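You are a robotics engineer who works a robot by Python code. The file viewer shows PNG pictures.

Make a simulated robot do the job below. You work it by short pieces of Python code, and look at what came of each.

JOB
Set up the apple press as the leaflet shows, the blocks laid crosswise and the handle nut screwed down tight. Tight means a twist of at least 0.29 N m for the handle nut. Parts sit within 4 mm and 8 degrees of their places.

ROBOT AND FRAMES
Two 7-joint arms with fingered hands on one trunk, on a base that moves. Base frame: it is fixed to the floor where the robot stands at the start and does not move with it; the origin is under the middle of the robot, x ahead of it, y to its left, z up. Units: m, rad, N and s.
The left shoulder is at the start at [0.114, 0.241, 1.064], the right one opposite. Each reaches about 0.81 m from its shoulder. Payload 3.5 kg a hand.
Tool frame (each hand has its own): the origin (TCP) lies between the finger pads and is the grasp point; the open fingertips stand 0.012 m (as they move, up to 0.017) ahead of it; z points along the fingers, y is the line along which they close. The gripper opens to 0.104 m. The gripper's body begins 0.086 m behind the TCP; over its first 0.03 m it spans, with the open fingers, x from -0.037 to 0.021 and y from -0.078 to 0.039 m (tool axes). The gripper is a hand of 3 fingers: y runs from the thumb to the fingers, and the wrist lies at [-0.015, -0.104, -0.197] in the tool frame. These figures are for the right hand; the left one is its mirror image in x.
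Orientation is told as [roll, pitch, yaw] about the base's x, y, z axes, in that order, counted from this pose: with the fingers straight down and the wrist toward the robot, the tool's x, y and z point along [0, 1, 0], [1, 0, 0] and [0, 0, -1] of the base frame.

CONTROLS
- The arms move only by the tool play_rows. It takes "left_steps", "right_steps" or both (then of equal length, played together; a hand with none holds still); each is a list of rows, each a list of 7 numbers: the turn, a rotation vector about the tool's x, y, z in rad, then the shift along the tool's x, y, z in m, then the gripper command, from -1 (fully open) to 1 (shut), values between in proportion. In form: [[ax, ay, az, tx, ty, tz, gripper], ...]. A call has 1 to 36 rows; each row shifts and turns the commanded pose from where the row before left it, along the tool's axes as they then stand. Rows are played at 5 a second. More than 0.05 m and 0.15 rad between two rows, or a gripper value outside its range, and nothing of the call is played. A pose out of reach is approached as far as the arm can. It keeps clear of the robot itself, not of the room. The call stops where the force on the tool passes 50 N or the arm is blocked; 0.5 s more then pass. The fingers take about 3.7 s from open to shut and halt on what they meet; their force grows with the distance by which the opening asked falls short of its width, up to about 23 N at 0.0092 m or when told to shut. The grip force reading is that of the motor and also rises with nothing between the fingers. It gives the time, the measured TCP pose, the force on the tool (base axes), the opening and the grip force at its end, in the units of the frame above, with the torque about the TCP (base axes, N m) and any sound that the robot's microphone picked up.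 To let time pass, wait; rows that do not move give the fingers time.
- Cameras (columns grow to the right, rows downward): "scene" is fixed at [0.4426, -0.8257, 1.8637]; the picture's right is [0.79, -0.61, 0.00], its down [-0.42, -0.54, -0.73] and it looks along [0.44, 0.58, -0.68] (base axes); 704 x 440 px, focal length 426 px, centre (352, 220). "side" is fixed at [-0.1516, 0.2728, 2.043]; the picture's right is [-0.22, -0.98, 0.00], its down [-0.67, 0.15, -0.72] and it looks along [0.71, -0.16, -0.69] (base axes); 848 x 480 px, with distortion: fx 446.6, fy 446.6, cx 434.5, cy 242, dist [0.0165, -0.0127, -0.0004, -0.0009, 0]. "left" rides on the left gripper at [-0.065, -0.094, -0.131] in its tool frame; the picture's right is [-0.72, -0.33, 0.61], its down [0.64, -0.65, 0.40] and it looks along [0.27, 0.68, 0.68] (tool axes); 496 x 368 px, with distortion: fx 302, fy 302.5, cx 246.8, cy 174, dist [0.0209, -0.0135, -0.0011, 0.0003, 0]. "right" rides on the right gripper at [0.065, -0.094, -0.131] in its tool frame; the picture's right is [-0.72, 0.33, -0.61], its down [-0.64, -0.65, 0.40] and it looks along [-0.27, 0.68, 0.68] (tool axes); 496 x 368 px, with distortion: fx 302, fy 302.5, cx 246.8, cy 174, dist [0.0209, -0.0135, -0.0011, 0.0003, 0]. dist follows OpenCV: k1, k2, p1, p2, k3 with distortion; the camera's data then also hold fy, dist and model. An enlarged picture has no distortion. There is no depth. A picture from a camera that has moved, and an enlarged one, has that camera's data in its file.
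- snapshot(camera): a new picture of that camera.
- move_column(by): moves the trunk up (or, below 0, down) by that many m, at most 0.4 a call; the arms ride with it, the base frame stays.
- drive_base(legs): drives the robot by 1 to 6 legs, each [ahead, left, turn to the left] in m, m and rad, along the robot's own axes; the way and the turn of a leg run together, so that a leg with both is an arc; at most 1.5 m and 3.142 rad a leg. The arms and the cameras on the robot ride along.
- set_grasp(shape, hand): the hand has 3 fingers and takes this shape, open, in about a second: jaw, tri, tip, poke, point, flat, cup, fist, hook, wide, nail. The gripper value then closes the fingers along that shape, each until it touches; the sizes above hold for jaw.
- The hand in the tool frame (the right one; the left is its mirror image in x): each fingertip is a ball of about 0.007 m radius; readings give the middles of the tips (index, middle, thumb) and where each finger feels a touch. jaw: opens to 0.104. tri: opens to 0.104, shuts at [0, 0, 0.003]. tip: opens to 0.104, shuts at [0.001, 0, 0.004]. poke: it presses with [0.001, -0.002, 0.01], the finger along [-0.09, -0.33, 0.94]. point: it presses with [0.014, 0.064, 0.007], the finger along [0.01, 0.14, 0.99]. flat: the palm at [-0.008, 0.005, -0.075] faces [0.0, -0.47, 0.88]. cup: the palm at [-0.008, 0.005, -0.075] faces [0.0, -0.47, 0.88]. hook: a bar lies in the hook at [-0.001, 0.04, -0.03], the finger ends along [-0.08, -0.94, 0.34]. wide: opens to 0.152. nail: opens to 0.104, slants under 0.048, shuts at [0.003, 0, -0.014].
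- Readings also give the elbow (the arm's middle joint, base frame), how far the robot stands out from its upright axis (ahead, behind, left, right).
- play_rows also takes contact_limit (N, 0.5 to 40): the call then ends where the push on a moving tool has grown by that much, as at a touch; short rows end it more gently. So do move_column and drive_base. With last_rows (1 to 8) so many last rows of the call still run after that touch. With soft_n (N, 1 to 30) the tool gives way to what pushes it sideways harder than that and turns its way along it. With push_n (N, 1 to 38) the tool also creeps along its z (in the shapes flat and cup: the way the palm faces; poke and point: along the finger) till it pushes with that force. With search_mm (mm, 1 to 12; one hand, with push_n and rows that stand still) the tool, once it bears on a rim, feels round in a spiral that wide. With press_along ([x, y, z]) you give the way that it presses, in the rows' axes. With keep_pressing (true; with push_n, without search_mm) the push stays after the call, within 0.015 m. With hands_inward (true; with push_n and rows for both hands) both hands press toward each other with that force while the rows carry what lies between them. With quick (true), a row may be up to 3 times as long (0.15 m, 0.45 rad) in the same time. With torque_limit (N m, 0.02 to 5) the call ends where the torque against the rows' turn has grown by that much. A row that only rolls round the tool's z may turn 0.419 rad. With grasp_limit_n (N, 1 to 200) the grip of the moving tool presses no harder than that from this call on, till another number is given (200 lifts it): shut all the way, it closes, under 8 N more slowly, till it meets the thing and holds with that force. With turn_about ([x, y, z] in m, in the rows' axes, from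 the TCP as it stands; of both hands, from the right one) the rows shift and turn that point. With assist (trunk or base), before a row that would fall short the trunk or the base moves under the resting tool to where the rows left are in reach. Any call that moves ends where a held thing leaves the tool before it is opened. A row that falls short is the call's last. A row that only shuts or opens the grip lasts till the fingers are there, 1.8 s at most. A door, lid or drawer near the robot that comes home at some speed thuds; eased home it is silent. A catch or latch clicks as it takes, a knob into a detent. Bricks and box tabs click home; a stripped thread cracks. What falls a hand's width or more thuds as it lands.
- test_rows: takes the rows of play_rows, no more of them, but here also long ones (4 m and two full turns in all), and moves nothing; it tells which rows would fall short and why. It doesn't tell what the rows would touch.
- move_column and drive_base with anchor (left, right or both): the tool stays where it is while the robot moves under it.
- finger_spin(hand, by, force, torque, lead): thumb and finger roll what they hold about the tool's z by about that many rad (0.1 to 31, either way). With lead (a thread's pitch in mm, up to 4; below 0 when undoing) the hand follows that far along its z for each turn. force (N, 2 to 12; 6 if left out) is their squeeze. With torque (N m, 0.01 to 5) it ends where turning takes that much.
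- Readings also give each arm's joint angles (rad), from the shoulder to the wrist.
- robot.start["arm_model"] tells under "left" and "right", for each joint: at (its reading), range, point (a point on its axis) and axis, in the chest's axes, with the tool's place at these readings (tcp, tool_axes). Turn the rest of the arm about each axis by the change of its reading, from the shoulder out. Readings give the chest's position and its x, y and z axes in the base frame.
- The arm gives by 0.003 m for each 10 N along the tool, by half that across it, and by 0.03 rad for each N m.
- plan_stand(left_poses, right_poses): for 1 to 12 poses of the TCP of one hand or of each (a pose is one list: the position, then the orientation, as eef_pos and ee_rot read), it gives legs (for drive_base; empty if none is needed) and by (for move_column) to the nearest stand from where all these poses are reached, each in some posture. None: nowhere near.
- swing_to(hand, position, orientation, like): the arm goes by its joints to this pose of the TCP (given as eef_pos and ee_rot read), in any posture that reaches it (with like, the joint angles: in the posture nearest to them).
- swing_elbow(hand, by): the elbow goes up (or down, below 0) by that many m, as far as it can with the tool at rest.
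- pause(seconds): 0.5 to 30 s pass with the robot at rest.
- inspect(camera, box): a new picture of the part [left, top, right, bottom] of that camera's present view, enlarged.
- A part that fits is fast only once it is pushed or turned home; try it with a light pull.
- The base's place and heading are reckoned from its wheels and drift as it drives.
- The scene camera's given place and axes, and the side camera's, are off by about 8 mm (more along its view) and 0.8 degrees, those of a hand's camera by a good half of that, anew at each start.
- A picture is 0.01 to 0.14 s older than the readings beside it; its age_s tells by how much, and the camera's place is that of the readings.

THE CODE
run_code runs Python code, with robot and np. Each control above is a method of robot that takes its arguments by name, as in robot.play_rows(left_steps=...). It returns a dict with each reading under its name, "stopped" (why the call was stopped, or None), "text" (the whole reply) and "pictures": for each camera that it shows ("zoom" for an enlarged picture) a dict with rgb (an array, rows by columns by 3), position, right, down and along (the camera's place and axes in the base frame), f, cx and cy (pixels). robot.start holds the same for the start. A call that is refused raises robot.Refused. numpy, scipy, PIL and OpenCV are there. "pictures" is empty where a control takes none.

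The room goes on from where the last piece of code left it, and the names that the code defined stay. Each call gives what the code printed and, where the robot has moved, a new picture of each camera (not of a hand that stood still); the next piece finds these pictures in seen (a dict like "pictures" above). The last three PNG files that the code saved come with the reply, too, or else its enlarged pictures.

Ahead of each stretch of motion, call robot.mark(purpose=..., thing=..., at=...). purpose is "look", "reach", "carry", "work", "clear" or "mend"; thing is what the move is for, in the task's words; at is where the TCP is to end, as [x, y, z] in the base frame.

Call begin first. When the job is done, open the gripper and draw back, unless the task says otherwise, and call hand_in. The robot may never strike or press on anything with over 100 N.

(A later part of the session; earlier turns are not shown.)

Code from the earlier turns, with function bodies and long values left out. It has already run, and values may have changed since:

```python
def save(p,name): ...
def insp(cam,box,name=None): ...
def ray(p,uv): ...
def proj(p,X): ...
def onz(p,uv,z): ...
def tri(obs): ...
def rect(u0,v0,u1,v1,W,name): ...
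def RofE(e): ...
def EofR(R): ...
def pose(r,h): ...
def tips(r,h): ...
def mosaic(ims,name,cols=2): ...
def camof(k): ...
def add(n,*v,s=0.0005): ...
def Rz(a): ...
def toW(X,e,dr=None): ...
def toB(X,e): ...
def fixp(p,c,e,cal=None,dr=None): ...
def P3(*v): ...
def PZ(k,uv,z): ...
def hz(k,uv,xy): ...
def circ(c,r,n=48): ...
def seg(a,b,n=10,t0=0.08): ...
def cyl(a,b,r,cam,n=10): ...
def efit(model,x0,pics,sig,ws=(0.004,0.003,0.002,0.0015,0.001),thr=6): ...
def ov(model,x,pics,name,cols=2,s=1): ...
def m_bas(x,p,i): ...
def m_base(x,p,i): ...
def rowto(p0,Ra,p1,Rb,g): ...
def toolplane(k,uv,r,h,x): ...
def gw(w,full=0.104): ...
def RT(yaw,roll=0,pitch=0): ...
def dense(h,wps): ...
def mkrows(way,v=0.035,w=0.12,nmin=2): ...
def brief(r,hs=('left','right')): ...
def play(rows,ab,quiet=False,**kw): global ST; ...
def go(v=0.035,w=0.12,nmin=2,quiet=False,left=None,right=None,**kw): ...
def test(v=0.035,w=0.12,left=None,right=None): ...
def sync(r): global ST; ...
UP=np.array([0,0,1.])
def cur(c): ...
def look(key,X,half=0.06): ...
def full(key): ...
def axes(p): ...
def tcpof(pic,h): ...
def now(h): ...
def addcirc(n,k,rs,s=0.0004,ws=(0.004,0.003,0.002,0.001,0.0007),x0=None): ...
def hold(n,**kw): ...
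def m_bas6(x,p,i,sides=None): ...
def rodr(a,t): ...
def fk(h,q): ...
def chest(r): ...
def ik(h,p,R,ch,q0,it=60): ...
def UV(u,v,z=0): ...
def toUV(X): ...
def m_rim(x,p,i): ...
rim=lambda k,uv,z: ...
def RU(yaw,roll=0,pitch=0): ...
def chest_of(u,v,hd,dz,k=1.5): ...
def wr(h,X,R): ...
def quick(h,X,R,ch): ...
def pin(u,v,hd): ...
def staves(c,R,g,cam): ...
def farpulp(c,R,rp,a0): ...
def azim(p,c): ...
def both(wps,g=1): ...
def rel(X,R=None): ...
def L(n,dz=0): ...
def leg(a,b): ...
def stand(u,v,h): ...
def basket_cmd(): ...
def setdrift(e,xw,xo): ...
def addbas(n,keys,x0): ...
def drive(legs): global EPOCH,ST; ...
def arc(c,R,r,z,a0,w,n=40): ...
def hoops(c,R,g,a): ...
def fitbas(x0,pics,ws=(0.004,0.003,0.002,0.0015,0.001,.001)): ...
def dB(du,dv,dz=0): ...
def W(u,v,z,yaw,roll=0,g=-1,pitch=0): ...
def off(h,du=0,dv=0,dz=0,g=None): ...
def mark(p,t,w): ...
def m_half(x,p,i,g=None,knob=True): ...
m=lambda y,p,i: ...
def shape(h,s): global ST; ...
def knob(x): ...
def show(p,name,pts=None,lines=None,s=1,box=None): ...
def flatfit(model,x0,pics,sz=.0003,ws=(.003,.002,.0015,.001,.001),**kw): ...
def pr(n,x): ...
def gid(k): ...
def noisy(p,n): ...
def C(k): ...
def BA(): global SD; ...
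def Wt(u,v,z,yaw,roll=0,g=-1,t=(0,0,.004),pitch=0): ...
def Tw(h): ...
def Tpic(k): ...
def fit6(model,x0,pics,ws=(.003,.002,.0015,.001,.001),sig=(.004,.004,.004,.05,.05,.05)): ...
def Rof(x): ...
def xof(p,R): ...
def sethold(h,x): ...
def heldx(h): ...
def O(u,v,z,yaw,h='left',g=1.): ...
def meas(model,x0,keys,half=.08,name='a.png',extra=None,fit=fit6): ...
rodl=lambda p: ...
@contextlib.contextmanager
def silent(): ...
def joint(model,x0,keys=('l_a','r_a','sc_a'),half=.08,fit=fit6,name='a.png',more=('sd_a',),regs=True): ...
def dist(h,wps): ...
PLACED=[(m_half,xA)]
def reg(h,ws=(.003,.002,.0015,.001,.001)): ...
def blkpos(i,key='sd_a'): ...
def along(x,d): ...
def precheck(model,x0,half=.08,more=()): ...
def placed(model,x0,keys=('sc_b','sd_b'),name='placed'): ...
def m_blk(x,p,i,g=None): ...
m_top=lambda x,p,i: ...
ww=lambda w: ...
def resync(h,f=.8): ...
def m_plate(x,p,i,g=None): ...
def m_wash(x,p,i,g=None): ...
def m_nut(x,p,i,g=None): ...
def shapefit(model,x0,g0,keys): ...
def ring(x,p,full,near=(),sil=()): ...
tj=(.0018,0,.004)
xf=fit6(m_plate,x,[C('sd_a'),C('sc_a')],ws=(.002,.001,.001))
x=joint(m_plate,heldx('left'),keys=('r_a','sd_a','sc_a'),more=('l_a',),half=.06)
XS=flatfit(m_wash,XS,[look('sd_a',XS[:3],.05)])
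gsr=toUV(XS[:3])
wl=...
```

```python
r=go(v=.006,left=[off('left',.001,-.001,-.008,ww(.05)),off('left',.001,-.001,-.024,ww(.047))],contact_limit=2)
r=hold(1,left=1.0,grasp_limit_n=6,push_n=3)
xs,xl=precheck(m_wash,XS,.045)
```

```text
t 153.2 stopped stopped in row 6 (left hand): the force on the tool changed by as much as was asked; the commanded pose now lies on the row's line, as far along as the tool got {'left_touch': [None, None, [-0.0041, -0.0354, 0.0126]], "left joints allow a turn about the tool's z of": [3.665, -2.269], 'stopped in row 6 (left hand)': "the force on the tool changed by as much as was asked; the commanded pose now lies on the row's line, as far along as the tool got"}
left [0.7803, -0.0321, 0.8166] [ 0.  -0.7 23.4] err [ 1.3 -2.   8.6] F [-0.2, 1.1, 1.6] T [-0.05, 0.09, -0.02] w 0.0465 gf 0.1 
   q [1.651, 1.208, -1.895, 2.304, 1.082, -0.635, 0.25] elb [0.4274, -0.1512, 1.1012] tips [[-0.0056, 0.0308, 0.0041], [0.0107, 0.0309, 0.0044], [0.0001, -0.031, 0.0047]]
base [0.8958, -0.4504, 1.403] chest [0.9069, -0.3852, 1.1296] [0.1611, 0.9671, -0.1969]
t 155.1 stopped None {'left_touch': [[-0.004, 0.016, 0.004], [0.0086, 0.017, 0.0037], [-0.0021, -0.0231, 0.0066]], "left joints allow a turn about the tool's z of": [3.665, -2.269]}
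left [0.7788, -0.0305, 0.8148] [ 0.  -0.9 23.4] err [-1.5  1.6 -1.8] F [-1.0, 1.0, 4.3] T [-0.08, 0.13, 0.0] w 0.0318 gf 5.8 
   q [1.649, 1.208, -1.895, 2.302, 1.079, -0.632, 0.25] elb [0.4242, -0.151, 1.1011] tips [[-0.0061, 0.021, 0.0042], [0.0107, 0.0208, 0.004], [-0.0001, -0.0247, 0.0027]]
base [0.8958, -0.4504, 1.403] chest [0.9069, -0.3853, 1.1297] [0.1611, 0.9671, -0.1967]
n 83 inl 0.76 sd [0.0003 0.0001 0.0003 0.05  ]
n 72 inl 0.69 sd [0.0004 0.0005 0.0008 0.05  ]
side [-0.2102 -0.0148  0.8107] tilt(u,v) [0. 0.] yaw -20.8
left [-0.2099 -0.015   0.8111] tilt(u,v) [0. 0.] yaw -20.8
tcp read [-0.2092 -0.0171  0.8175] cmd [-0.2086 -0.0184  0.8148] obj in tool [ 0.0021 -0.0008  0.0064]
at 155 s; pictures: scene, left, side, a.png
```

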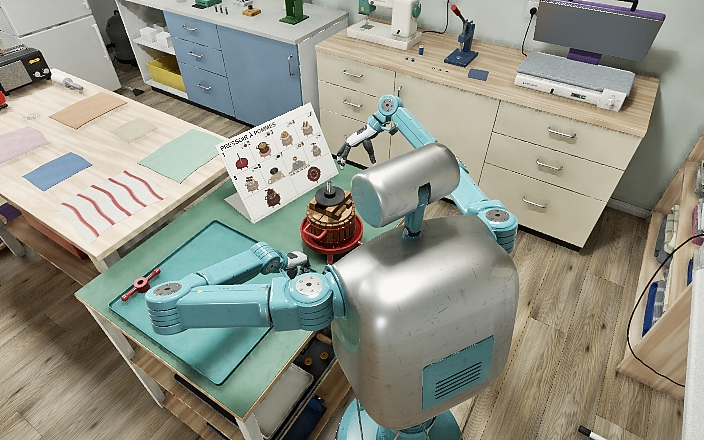

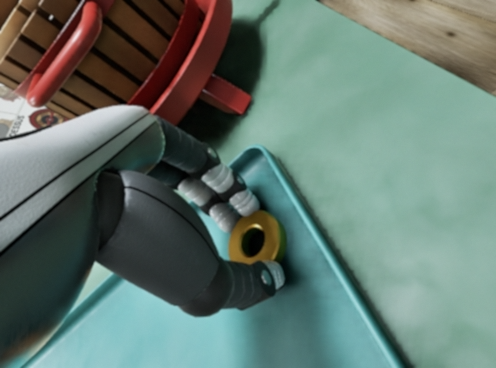

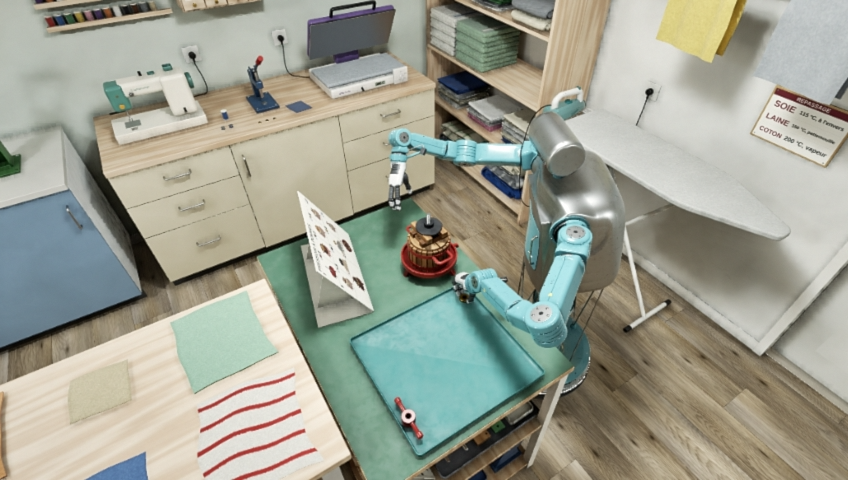

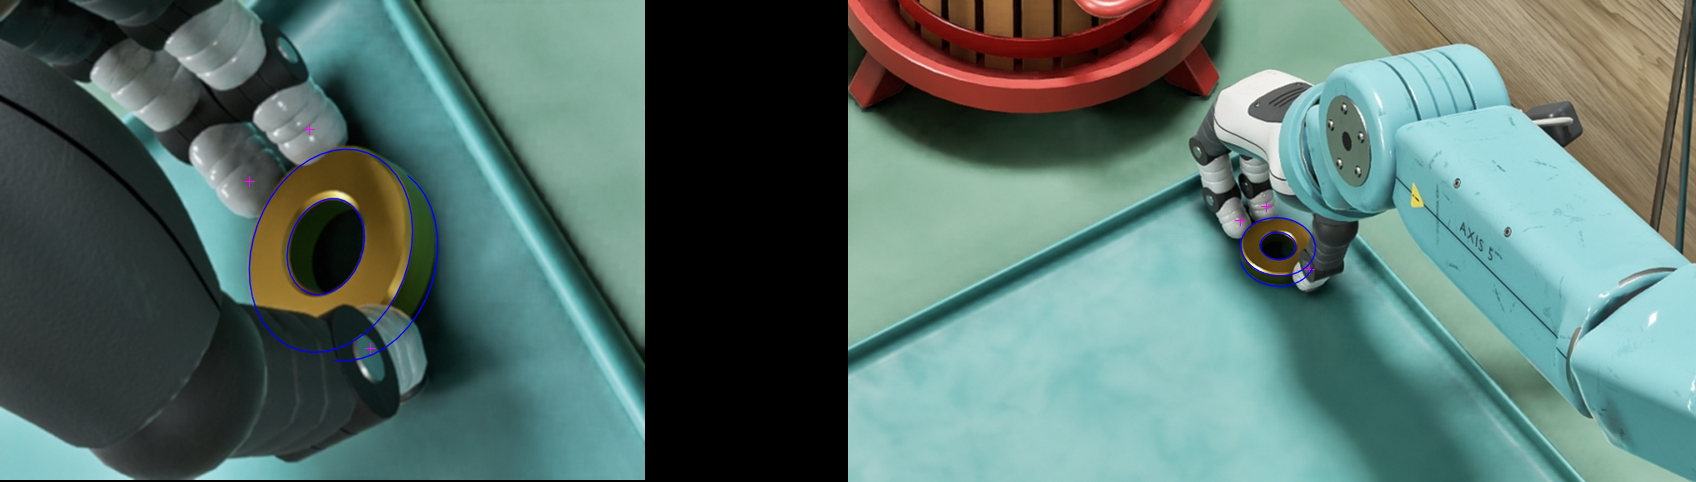

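```python
sethold('left',xs);mark('carry','washer',O(0,0,1.029,30))
r=go(v=.006,left=[off('left',0,0,.016)])
x0=heldx('left');pics=[look('l_a',x0[:3],.045),look('sd_a',x0[:3],.045),look('sc_a',x0[:3],.045)]
x=fit6(m_wash,x0,pics[:2]);pr('both',x);pr('cmd',x0);ov(m_wash,x,pics,'a.png')
```

```text
t 156.2 stopped stopped in row 5 (left hand): the held thing left the tool; the commanded pose is now the measured one {"left joints allow a turn about the tool's z of": [3.491, -0.524], 'stopped in row 5 (left hand)': 'the held thing left the tool; the commanded pose is now the measured one'}
left [0.7781, -0.0302, 0.8299] [ 0.2 -1.1 23.4] err [-0.7  0.3 -0.9] F [0.5, 0.0, 0.6] T [0.0, 0.02, 0.0] w 0.0232 gf 0.0 
   q [1.677, 1.227, -1.876, 2.328, 1.117, -0.658, 0.237] elb [0.4236, -0.1531, 1.1046] tips [[-0.006, 0.0171, 0.0043], [0.0106, 0.0175, 0.0038], [-0.0002, -0.0194, 0.0029]]
base [0.8958, -0.4504, 1.403] chest [0.9069, -0.385, 1.1296] [0.1611, 0.9671, -0.1971]
n 97 inl 0.64 sd [0.0002 0.0002 0.0003 0.0198 0.0141 0.05  ]
both [-0.2091 -0.0158  0.8268] tilt(u,v) [-5.29 -3.94] yaw -20.85
cmd [-0.2107 -0.0142  0.8258] tilt(u,v) [ 0.23 -0.29] yaw -20.85
at 157 s; pictures: scene, left, side, a.png
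```

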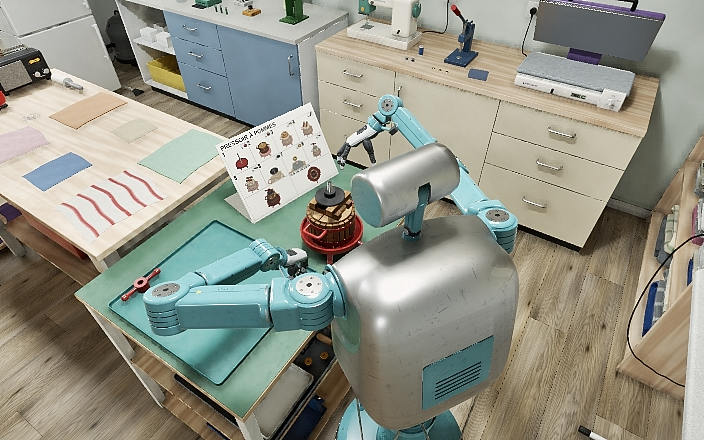

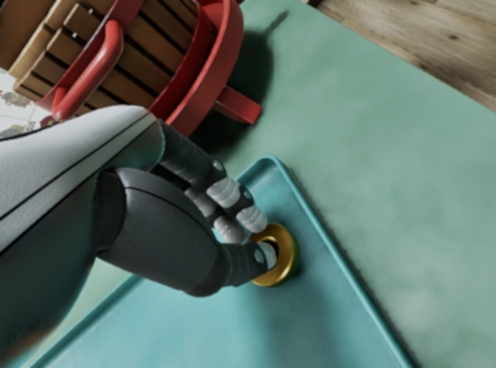

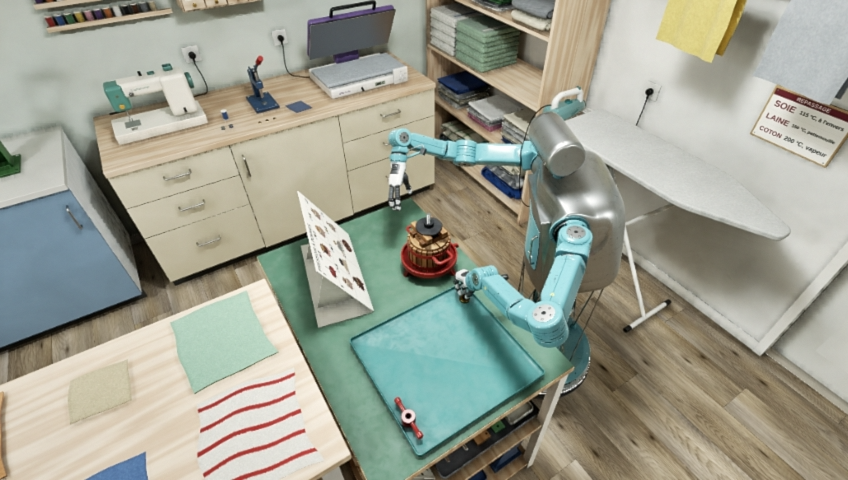

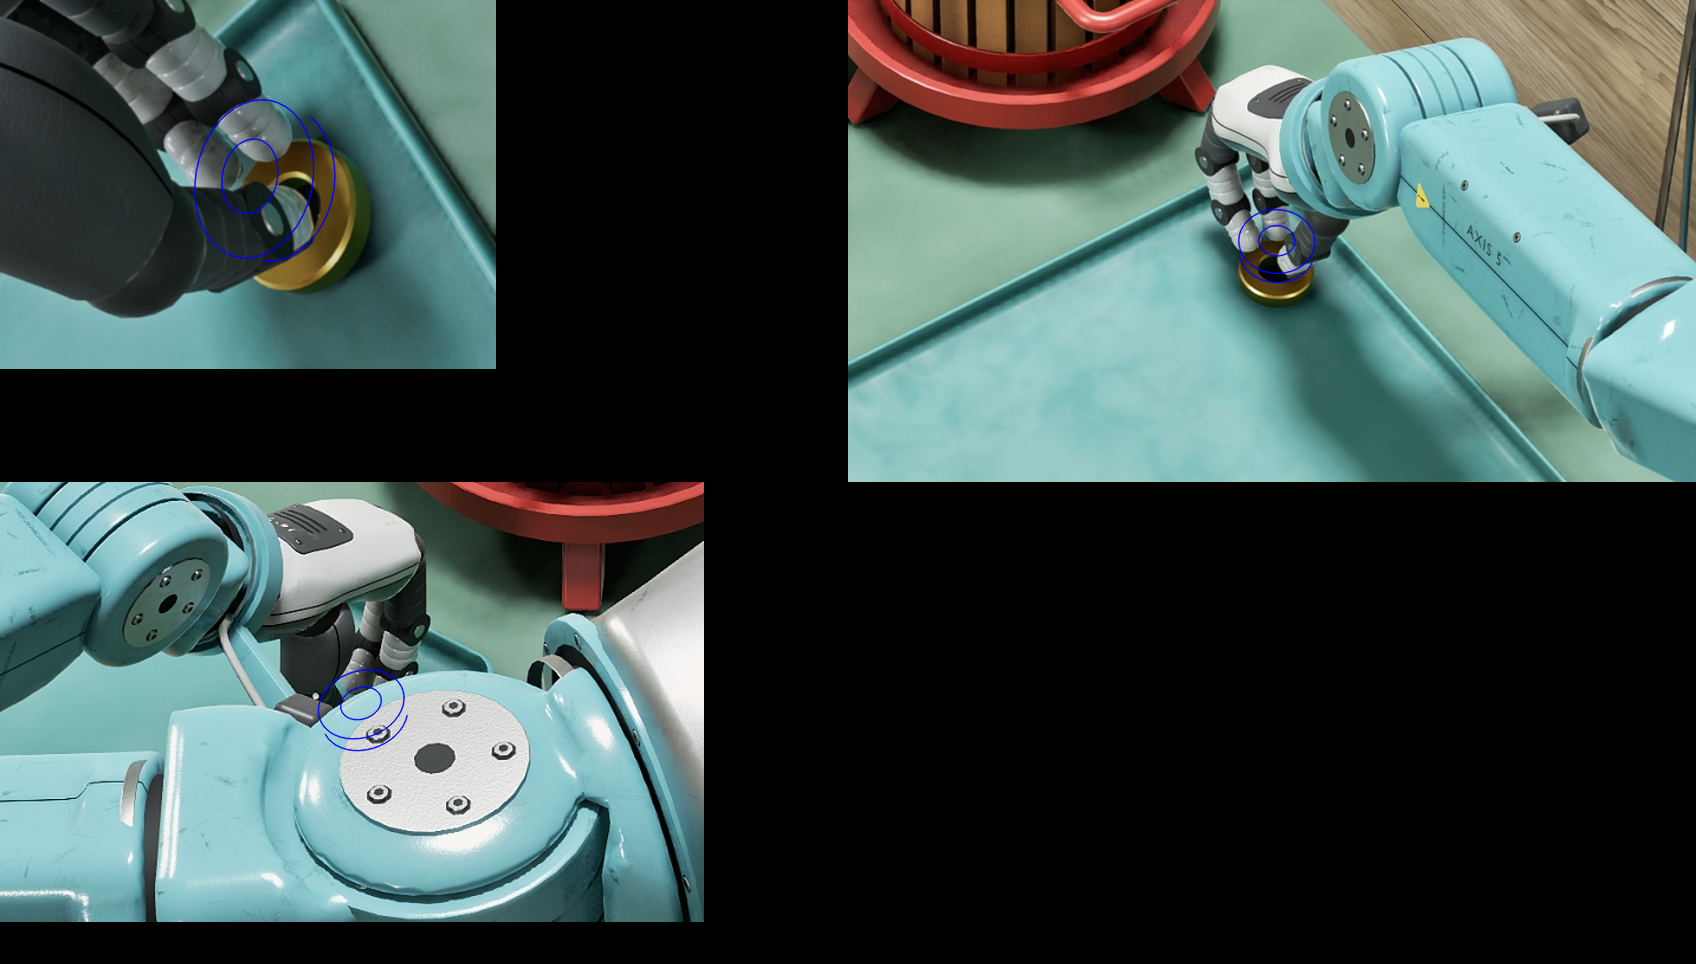

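```python
mark('mend','washer',Wt(gsr[0],gsr[1],.808,0))
shape('left','nail')
r=hold(2,left=gw(.047))
xs,xl=precheck(m_wash,xs,.05)
p=look('r_a',XS[:3]+UP*.03,.07);save(p,'b.png')
```

```text
nail [[-0.0012, 0.0538, 0.004], [0.0087, -0.0052, -0.0447], [0.0004, -0.0567, 0.0029]] 0.0962
t 159.9 stopped None {'left_mean force': [0.05, -0.04, 0.03], 'right_mean force': [0.0, -0.17, 0.04], "left joints allow a turn about the tool's z of": [3.491, -0.524]}
left [0.7781, -0.0301, 0.8298] [ 0.2 -1.2 23.4] err [ 0.   0.1 -0.1] F [0.2, -0.1, 0.1] T [0.02, 0.02, 0.0] w 0.047 gf 0.0 
   q [1.677, 1.225, -1.876, 2.328, 1.117, -0.656, 0.237] elb [0.4236, -0.1531, 1.1046] tips [[-0.0008, 0.031, -0.0138], [0.0095, -0.0037, -0.0477], [-0.0009, -0.0306, -0.0151]]
base [0.8958, -0.4504, 1.403] chest [0.9068, -0.385, 1.1296] [0.1611, 0.9671, -0.1971]
n 84 inl 0.71 sd [0.0003 0.0001 0.0003 0.05  ]
n 79 inl 0.89 sd [0.0003 0.0004 0.0007 0.05  ]
side [-0.2131 -0.0137  0.8106] tilt(u,v) [0. 0.] yaw -20.8
left [-0.2131 -0.0141  0.81  ] tilt(u,v) [0. 0.] yaw -20.8
tcp read [-0.2094 -0.0173  0.8304] cmd [-0.2091 -0.0178  0.8299] obj in tool [ 0.0032 -0.0042  0.0203]
at 160 s; pictures: scene, left, side, a.png, b.png
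```

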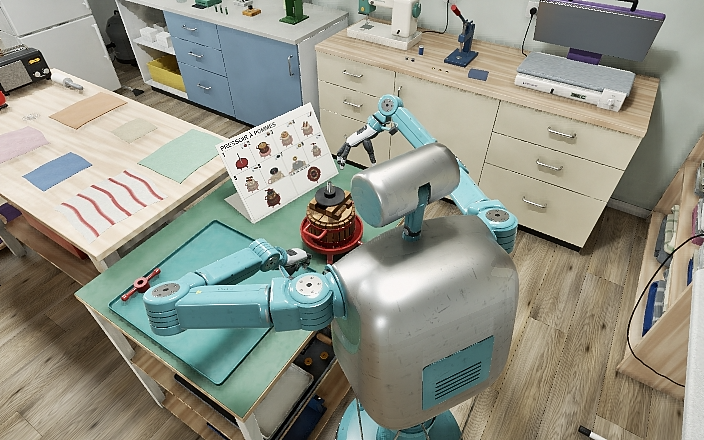

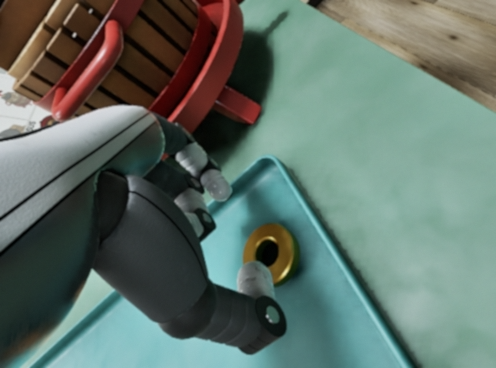

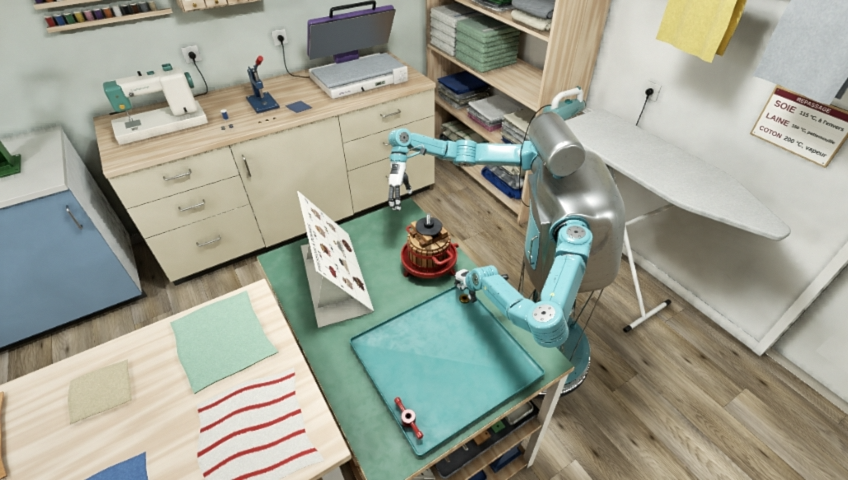

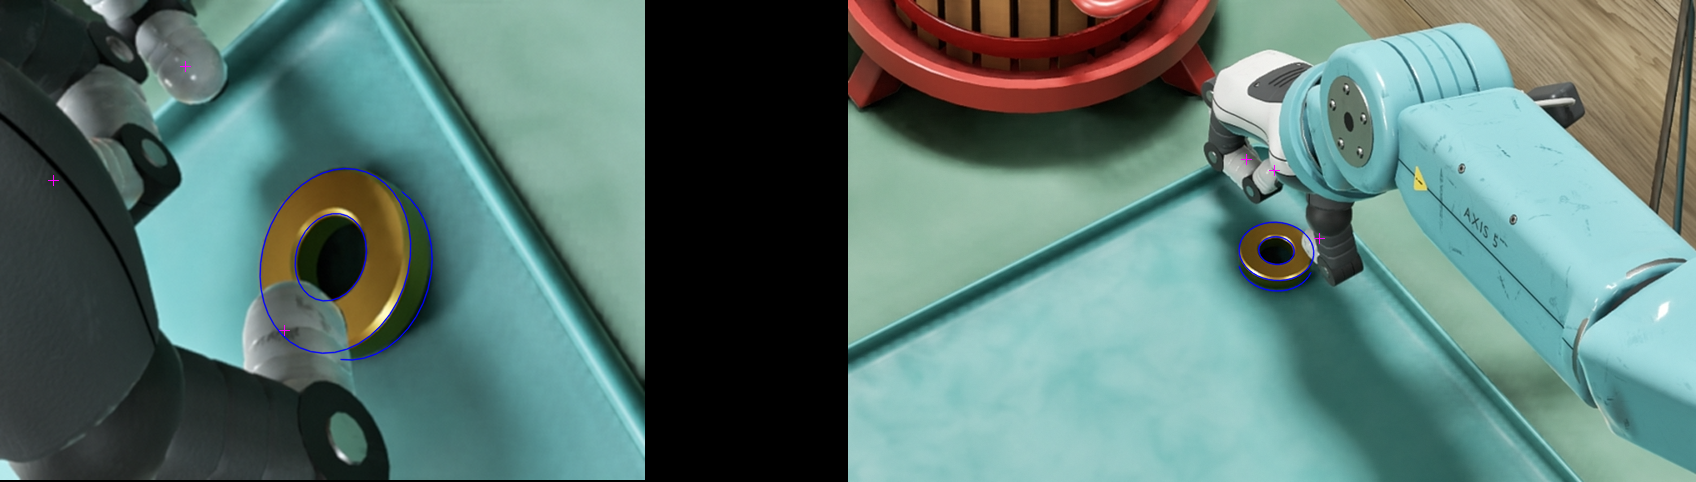

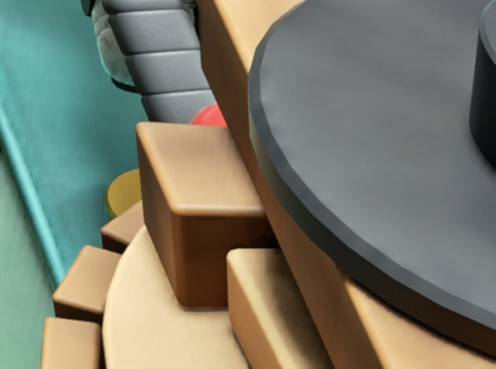

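```python
r=go(v=.008,left=[off('left',-.0036,.0044,-.014),off('left',-.0036,.0044,-.038)],contact_limit=2)
r=hold(3,left=gw(.047),push_n=3)
r=hold(1,left=1.0,grasp_limit_n=5,push_n=3)
xs,xl=precheck(m_wash,xs,.05)
```

```text
t 162.2 stopped stopped in row 7 (left hand): the force on the tool changed by as much as was asked; the commanded pose now lies on the row's line, as far along as the tool got {'left_touch': [None, None, [0.0021, -0.0262, -0.0058]], "left joints allow a turn about the tool's z of": [3.665, -2.269], 'stopped in row 7 (left hand)': "the force on the tool changed by as much as was asked; the commanded pose now lies on the row's line, as far along as the tool got"}
left [0.774, -0.0291, 0.799] [ 0.2 -1.1 23.4] err [ 1.  -1.5  7.1] F [0.6, -0.4, 0.6] T [-0.01, 0.03, 0.01] w 0.0468 gf 0.0 
   q [1.59, 1.21, -1.895, 2.269, 1.035, -0.59, 0.236] elb [0.4221, -0.154, 1.0959] tips [[-0.0008, 0.031, -0.0138], [0.0093, -0.0039, -0.0469], [-0.0009, -0.0306, -0.0151]]
base [0.8958, -0.4504, 1.403] chest [0.9069, -0.3852, 1.1295] [0.1611, 0.9671, -0.197]
t 163.1 stopped None {'left_mean force': [-0.16, 0.53, 3.02], 'left_touch': [None, None, [0.0023, -0.0263, -0.0061]], 'right_mean force': [0.25, 0.08, -0.09], "left joints allow a turn about the tool's z of": [3.665, -2.269]}
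left [0.773, -0.0287, 0.7983] [ 0.2 -1.1 23.4] err [-1.   0.4 -0.7] F [0.4, 0.3, 2.5] T [-0.03, 0.03, 0.02] w 0.047 gf 0.1 
   q [1.592, 1.21, -1.895, 2.267, 1.04, -0.59, 0.23] elb [0.4221, -0.154, 1.0959] tips [[-0.0008, 0.031, -0.0138], [0.0093, -0.0039, -0.0469], [-0.0009, -0.0306, -0.0151]]
base [0.8958, -0.4504, 1.403] chest [0.9069, -0.3851, 1.1296] [0.1611, 0.9671, -0.197]
t 164.8 stopped None {'left_touch': [[-0.003, 0.0182, -0.0122], None, [0.0, -0.0223, -0.0112]], "left joints allow a turn about the tool's z of": [3.665, -2.269]}
left [0.7718, -0.0277, 0.7968] [ 0.2 -1.2 23.4] err [-1.2  1.  -1.5] F [-1.3, -0.3, 4.6] T [-0.04, 0.01, -0.03] w 0.0325 gf 4.4 
   q [1.585, 1.21, -1.895, 2.264, 1.033, -0.585, 0.232] elb [0.4272, -0.1526, 1.0929] tips [[-0.0017, 0.0233, -0.0137], [0.0094, -0.0044, -0.0549], [-0.0008, -0.0251, -0.015]]
base [0.8958, -0.4504, 1.403] chest [0.9068, -0.3854, 1.1297] [0.1611, 0.9671, -0.1967]
n 68 inl 0.71 sd [0.0003 0.0001 0.0003 0.05  ]
n 82 inl 0.8 sd [0.0003 0.0004 0.0006 0.05  ]
side [-0.2133 -0.0144  0.8106] tilt(u,v) [0. 0.] yaw -20.8
left [-0.2139 -0.014   0.8111] tilt(u,v) [0. 0.] yaw -20.8
tcp read [-0.2137 -0.0123  0.7979] cmd [-0.2139 -0.013   0.7968] obj in tool [-0.0017  0.0001 -0.0133]
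at 165 s; pictures: scene, left, side, a.png
```

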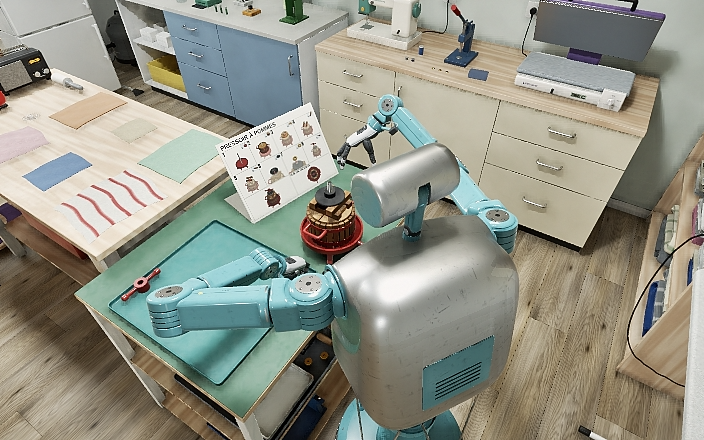

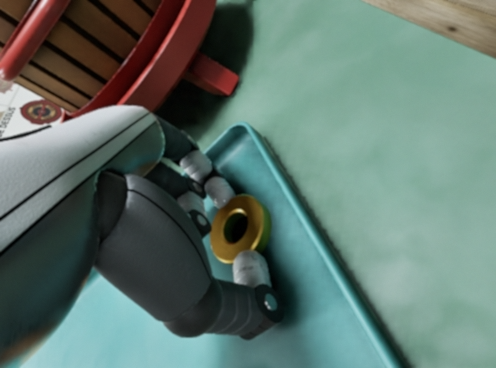

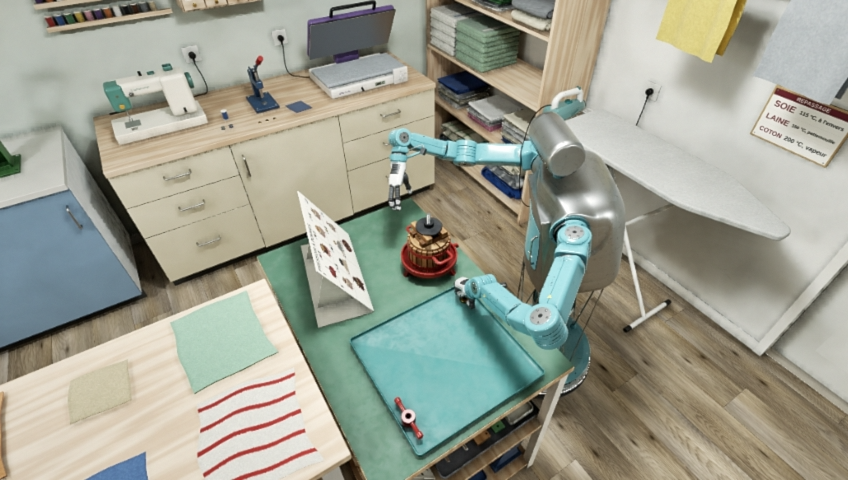

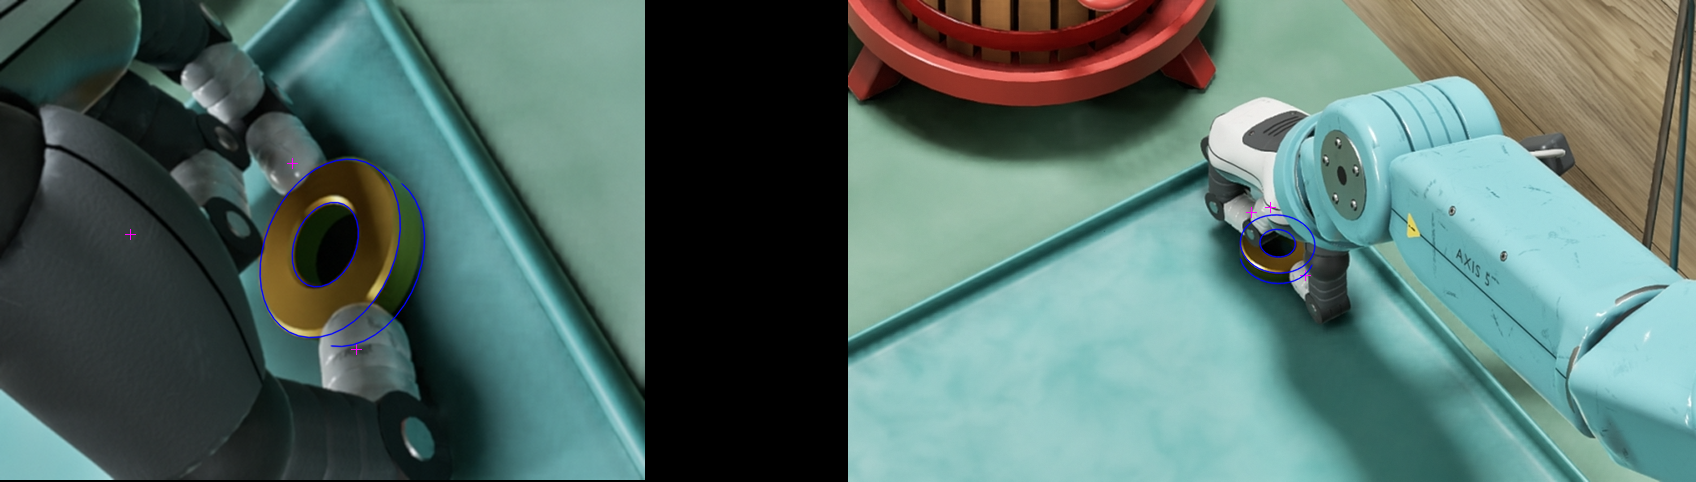

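```python
a=insp('left',[195,165,265,225]);b=insp('left',[215,230,295,300]);c=look('sc_a',xs[:3],.03);d=look('r_a',xs[:3],.04)
mosaic([show(p,None,s=1.4) for p in(a,b)]+[show(c,None),show(d,None,s=1.4)],'a.png')
```

```text
at 165 s; pictures: a.png
```

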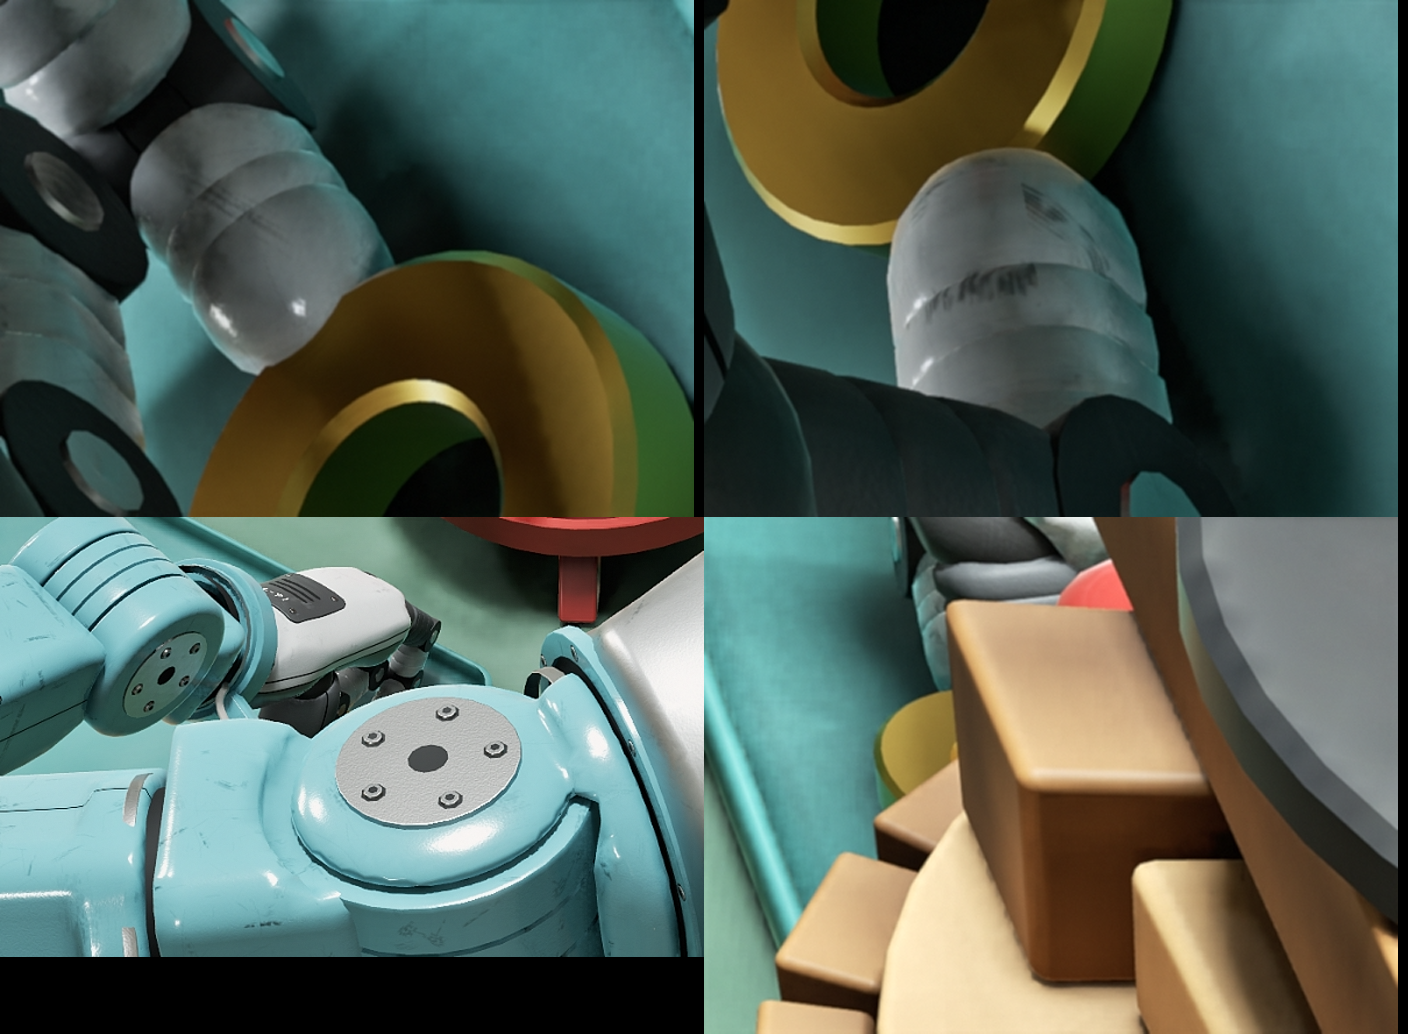

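```python
sethold('left',xs);mark('carry','washer',O(0,0,1.029,30))
r=go(v=.008,left=[off('left',0,0,.02)])
x0=heldx('left');pics=[look('l_a',x0[:3],.045),look('sd_a',x0[:3],.045),look('r_a',x0[:3],.045)]
x=fit6(m_wash,x0,pics[:2],sig=(.004,.004,.004,.2,.2,.05));pr('both',x);pr('cmd',x0);ov(m_wash,x,pics,'a.png')
```

```text
t 166.1 stopped None {'left_touch': [[-0.0022, 0.0179, -0.0139], None, [-0.0001, -0.019, -0.0134]], "left joints allow a turn about the tool's z of": [3.491, -2.269]}
left [0.7714, -0.0285, 0.8147] [ 0.2 -1.1 23.4] err [-0.4 -0.8 -2.1] F [0.4, 0.7, -0.6] T [0.01, 0.0, -0.03] w 0.0324 gf 4.6 
   q [1.625, 1.232, -1.874, 2.297, 1.096, -0.623, 0.208] elb [0.422, -0.1588, 1.1006] tips [[-0.0017, 0.0233, -0.0137], [0.0085, -0.0038, -0.0561], [-0.0025, -0.0252, -0.0149]]
base [0.8958, -0.4504, 1.403] chest [0.9068, -0.385, 1.1296] [0.1611, 0.9671, -0.1971]
n 150 inl 0.75 sd [0.0001 0.0001 0.0002 0.0097 0.0093 0.05  ]
both [-0.2145 -0.0144  0.829 ] tilt(u,v) [-0.66  0.36] yaw -20.8
cmd [-0.2133 -0.0144  0.8306] tilt(u,v) [0. 0.] yaw -20.8
at 166 s; pictures: scene, left, side, a.png
```

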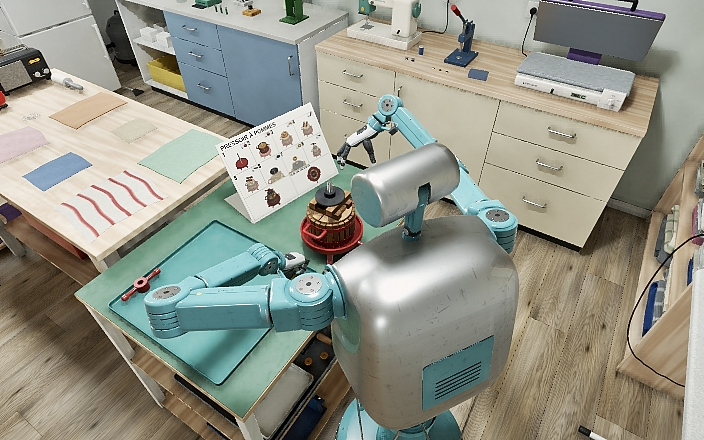

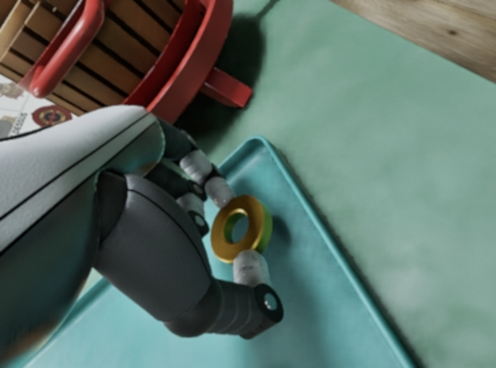

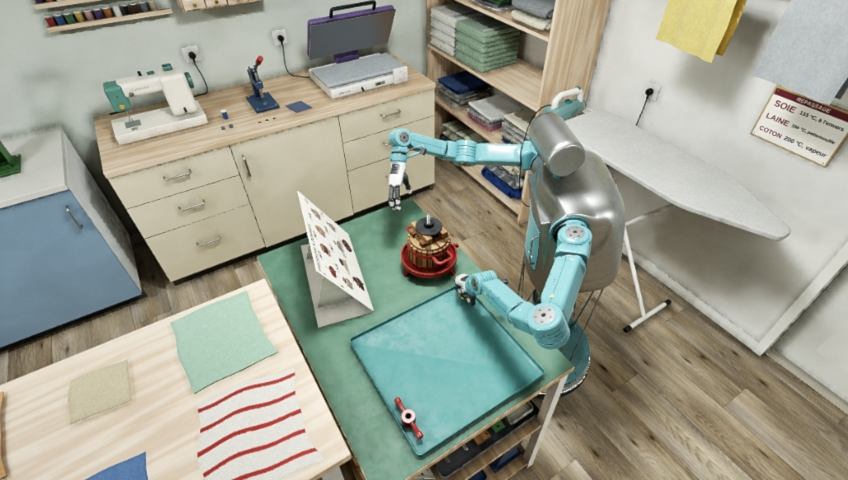

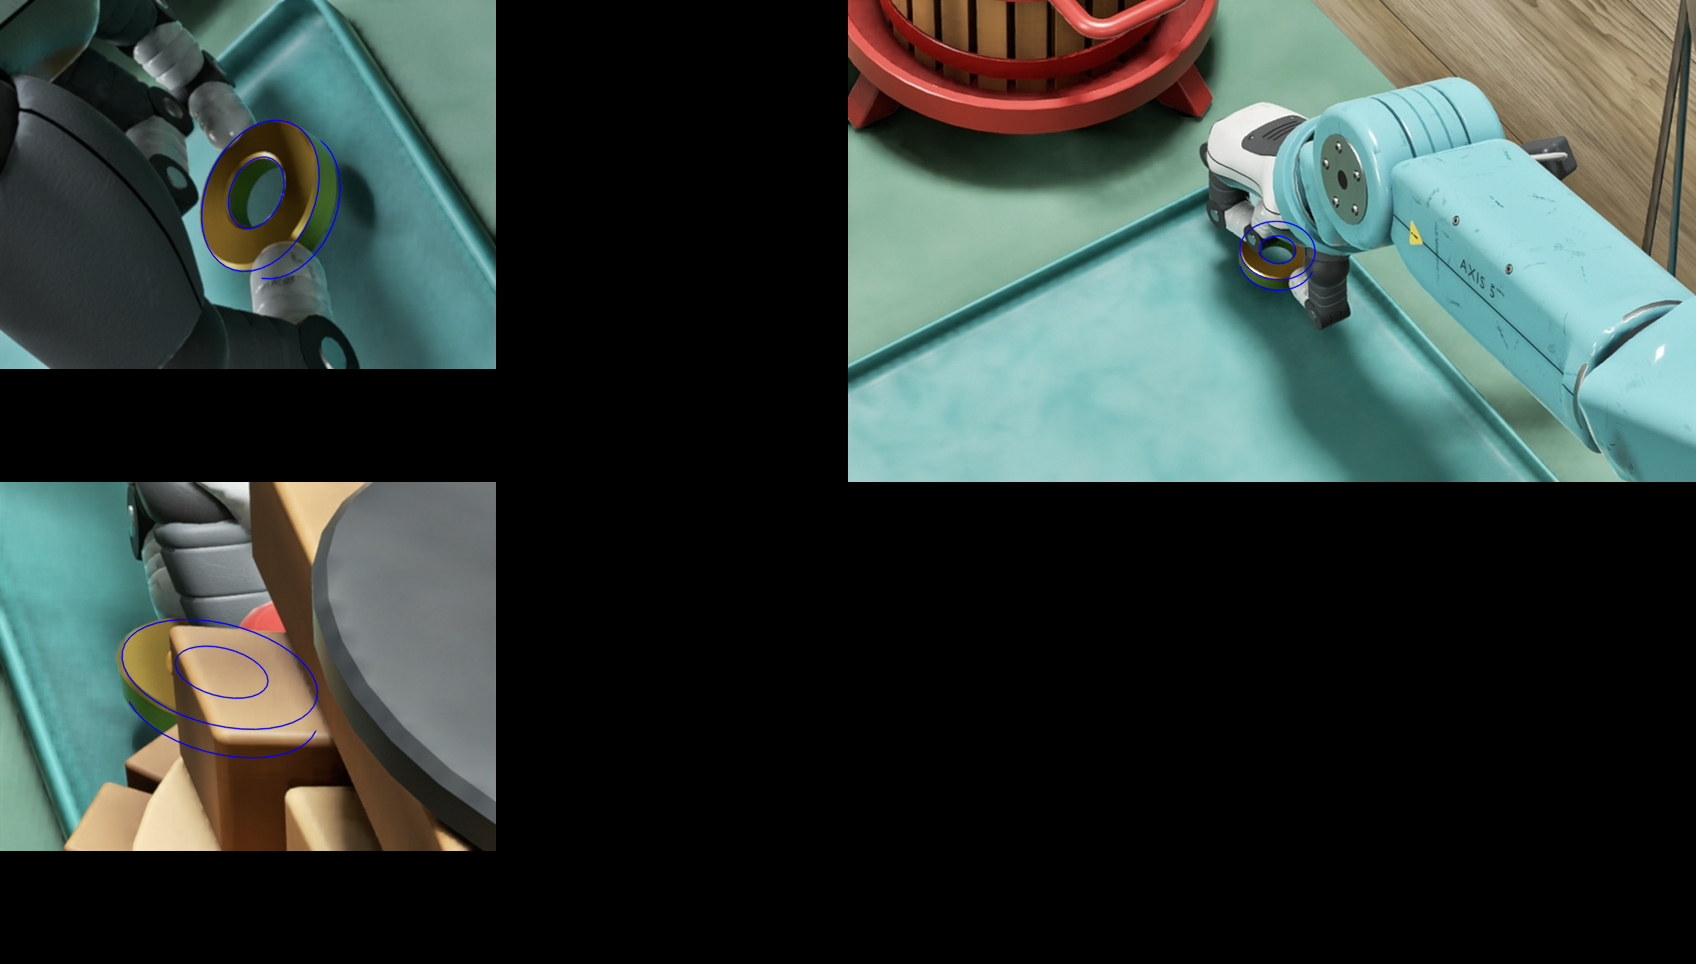

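```python
x[3:5]=0;sethold('left',x)
wl=[O(-.213,.005,.925,-14),O(-.172,.022,1.035,4),O(-.08,.012,1.078,20),O(0,0,1.073,24)]
print(dist('left',wl))
if test(left=wl):
    r=go(v=.026,left=wl)
    x=joint(m_wash,heldx('left'),keys=('l_a','sd_a','sc_a'),more=(),half=.045);pr('cmd',heldx('left'))
```

```text
[0.288 0.282 0.277 0.275 0.277 0.281 0.29  0.303 0.319 0.338 0.36  0.382 0.397 0.404]
14 rows: every row is in reach
left fingertips at the last pose, as now bent (base frame): [[0.973, 0.091, 1.073], [0.953, 0.069, 1.115], [0.955, 0.047, 1.073]]
t 170.1 stopped None {'left_touch': [[-0.0023, 0.0174, -0.014], None, [0.0004, -0.0187, -0.0131]], "left joints allow a turn about the tool's z of": [2.269, -1.92]}
left [0.9622, 0.0718, 1.0604] [ 0.2 -1.  68.5] err [ 0.6  0.9 -0.4] F [-0.8, -0.4, -0.5] T [0.03, 0.0, 0.01] w 0.0324 gf 5.7 
   q [2.171, 0.382, -1.613, 1.803, 1.33, -1.368, 1.264] elb [0.634, -0.0458, 1.2392] tips [[-0.0017, 0.0233, -0.0137], [0.0085, -0.0038, -0.0561], [-0.0025, -0.0252, -0.0149]]
base [0.8958, -0.4504, 1.403] chest [0.9068, -0.3845, 1.1298] [0.1611, 0.9672, -0.1965]
reg left [-0.5005 -0.5468 -0.9457] [-0.1198  0.1224 -0.2348]
n 157 inl 0.71 sd [0.0001 0.0001 0.0002 0.012  0.0077 0.05  ]
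joint [0.003  0.0011 1.0722] tilt(u,v) [5.73 7.02] yaw 24.0
cmd [-0.    -0.     1.073] tilt(u,v) [0. 0.] yaw 24.0
at 170 s; pictures: scene, left, side, a.png
```

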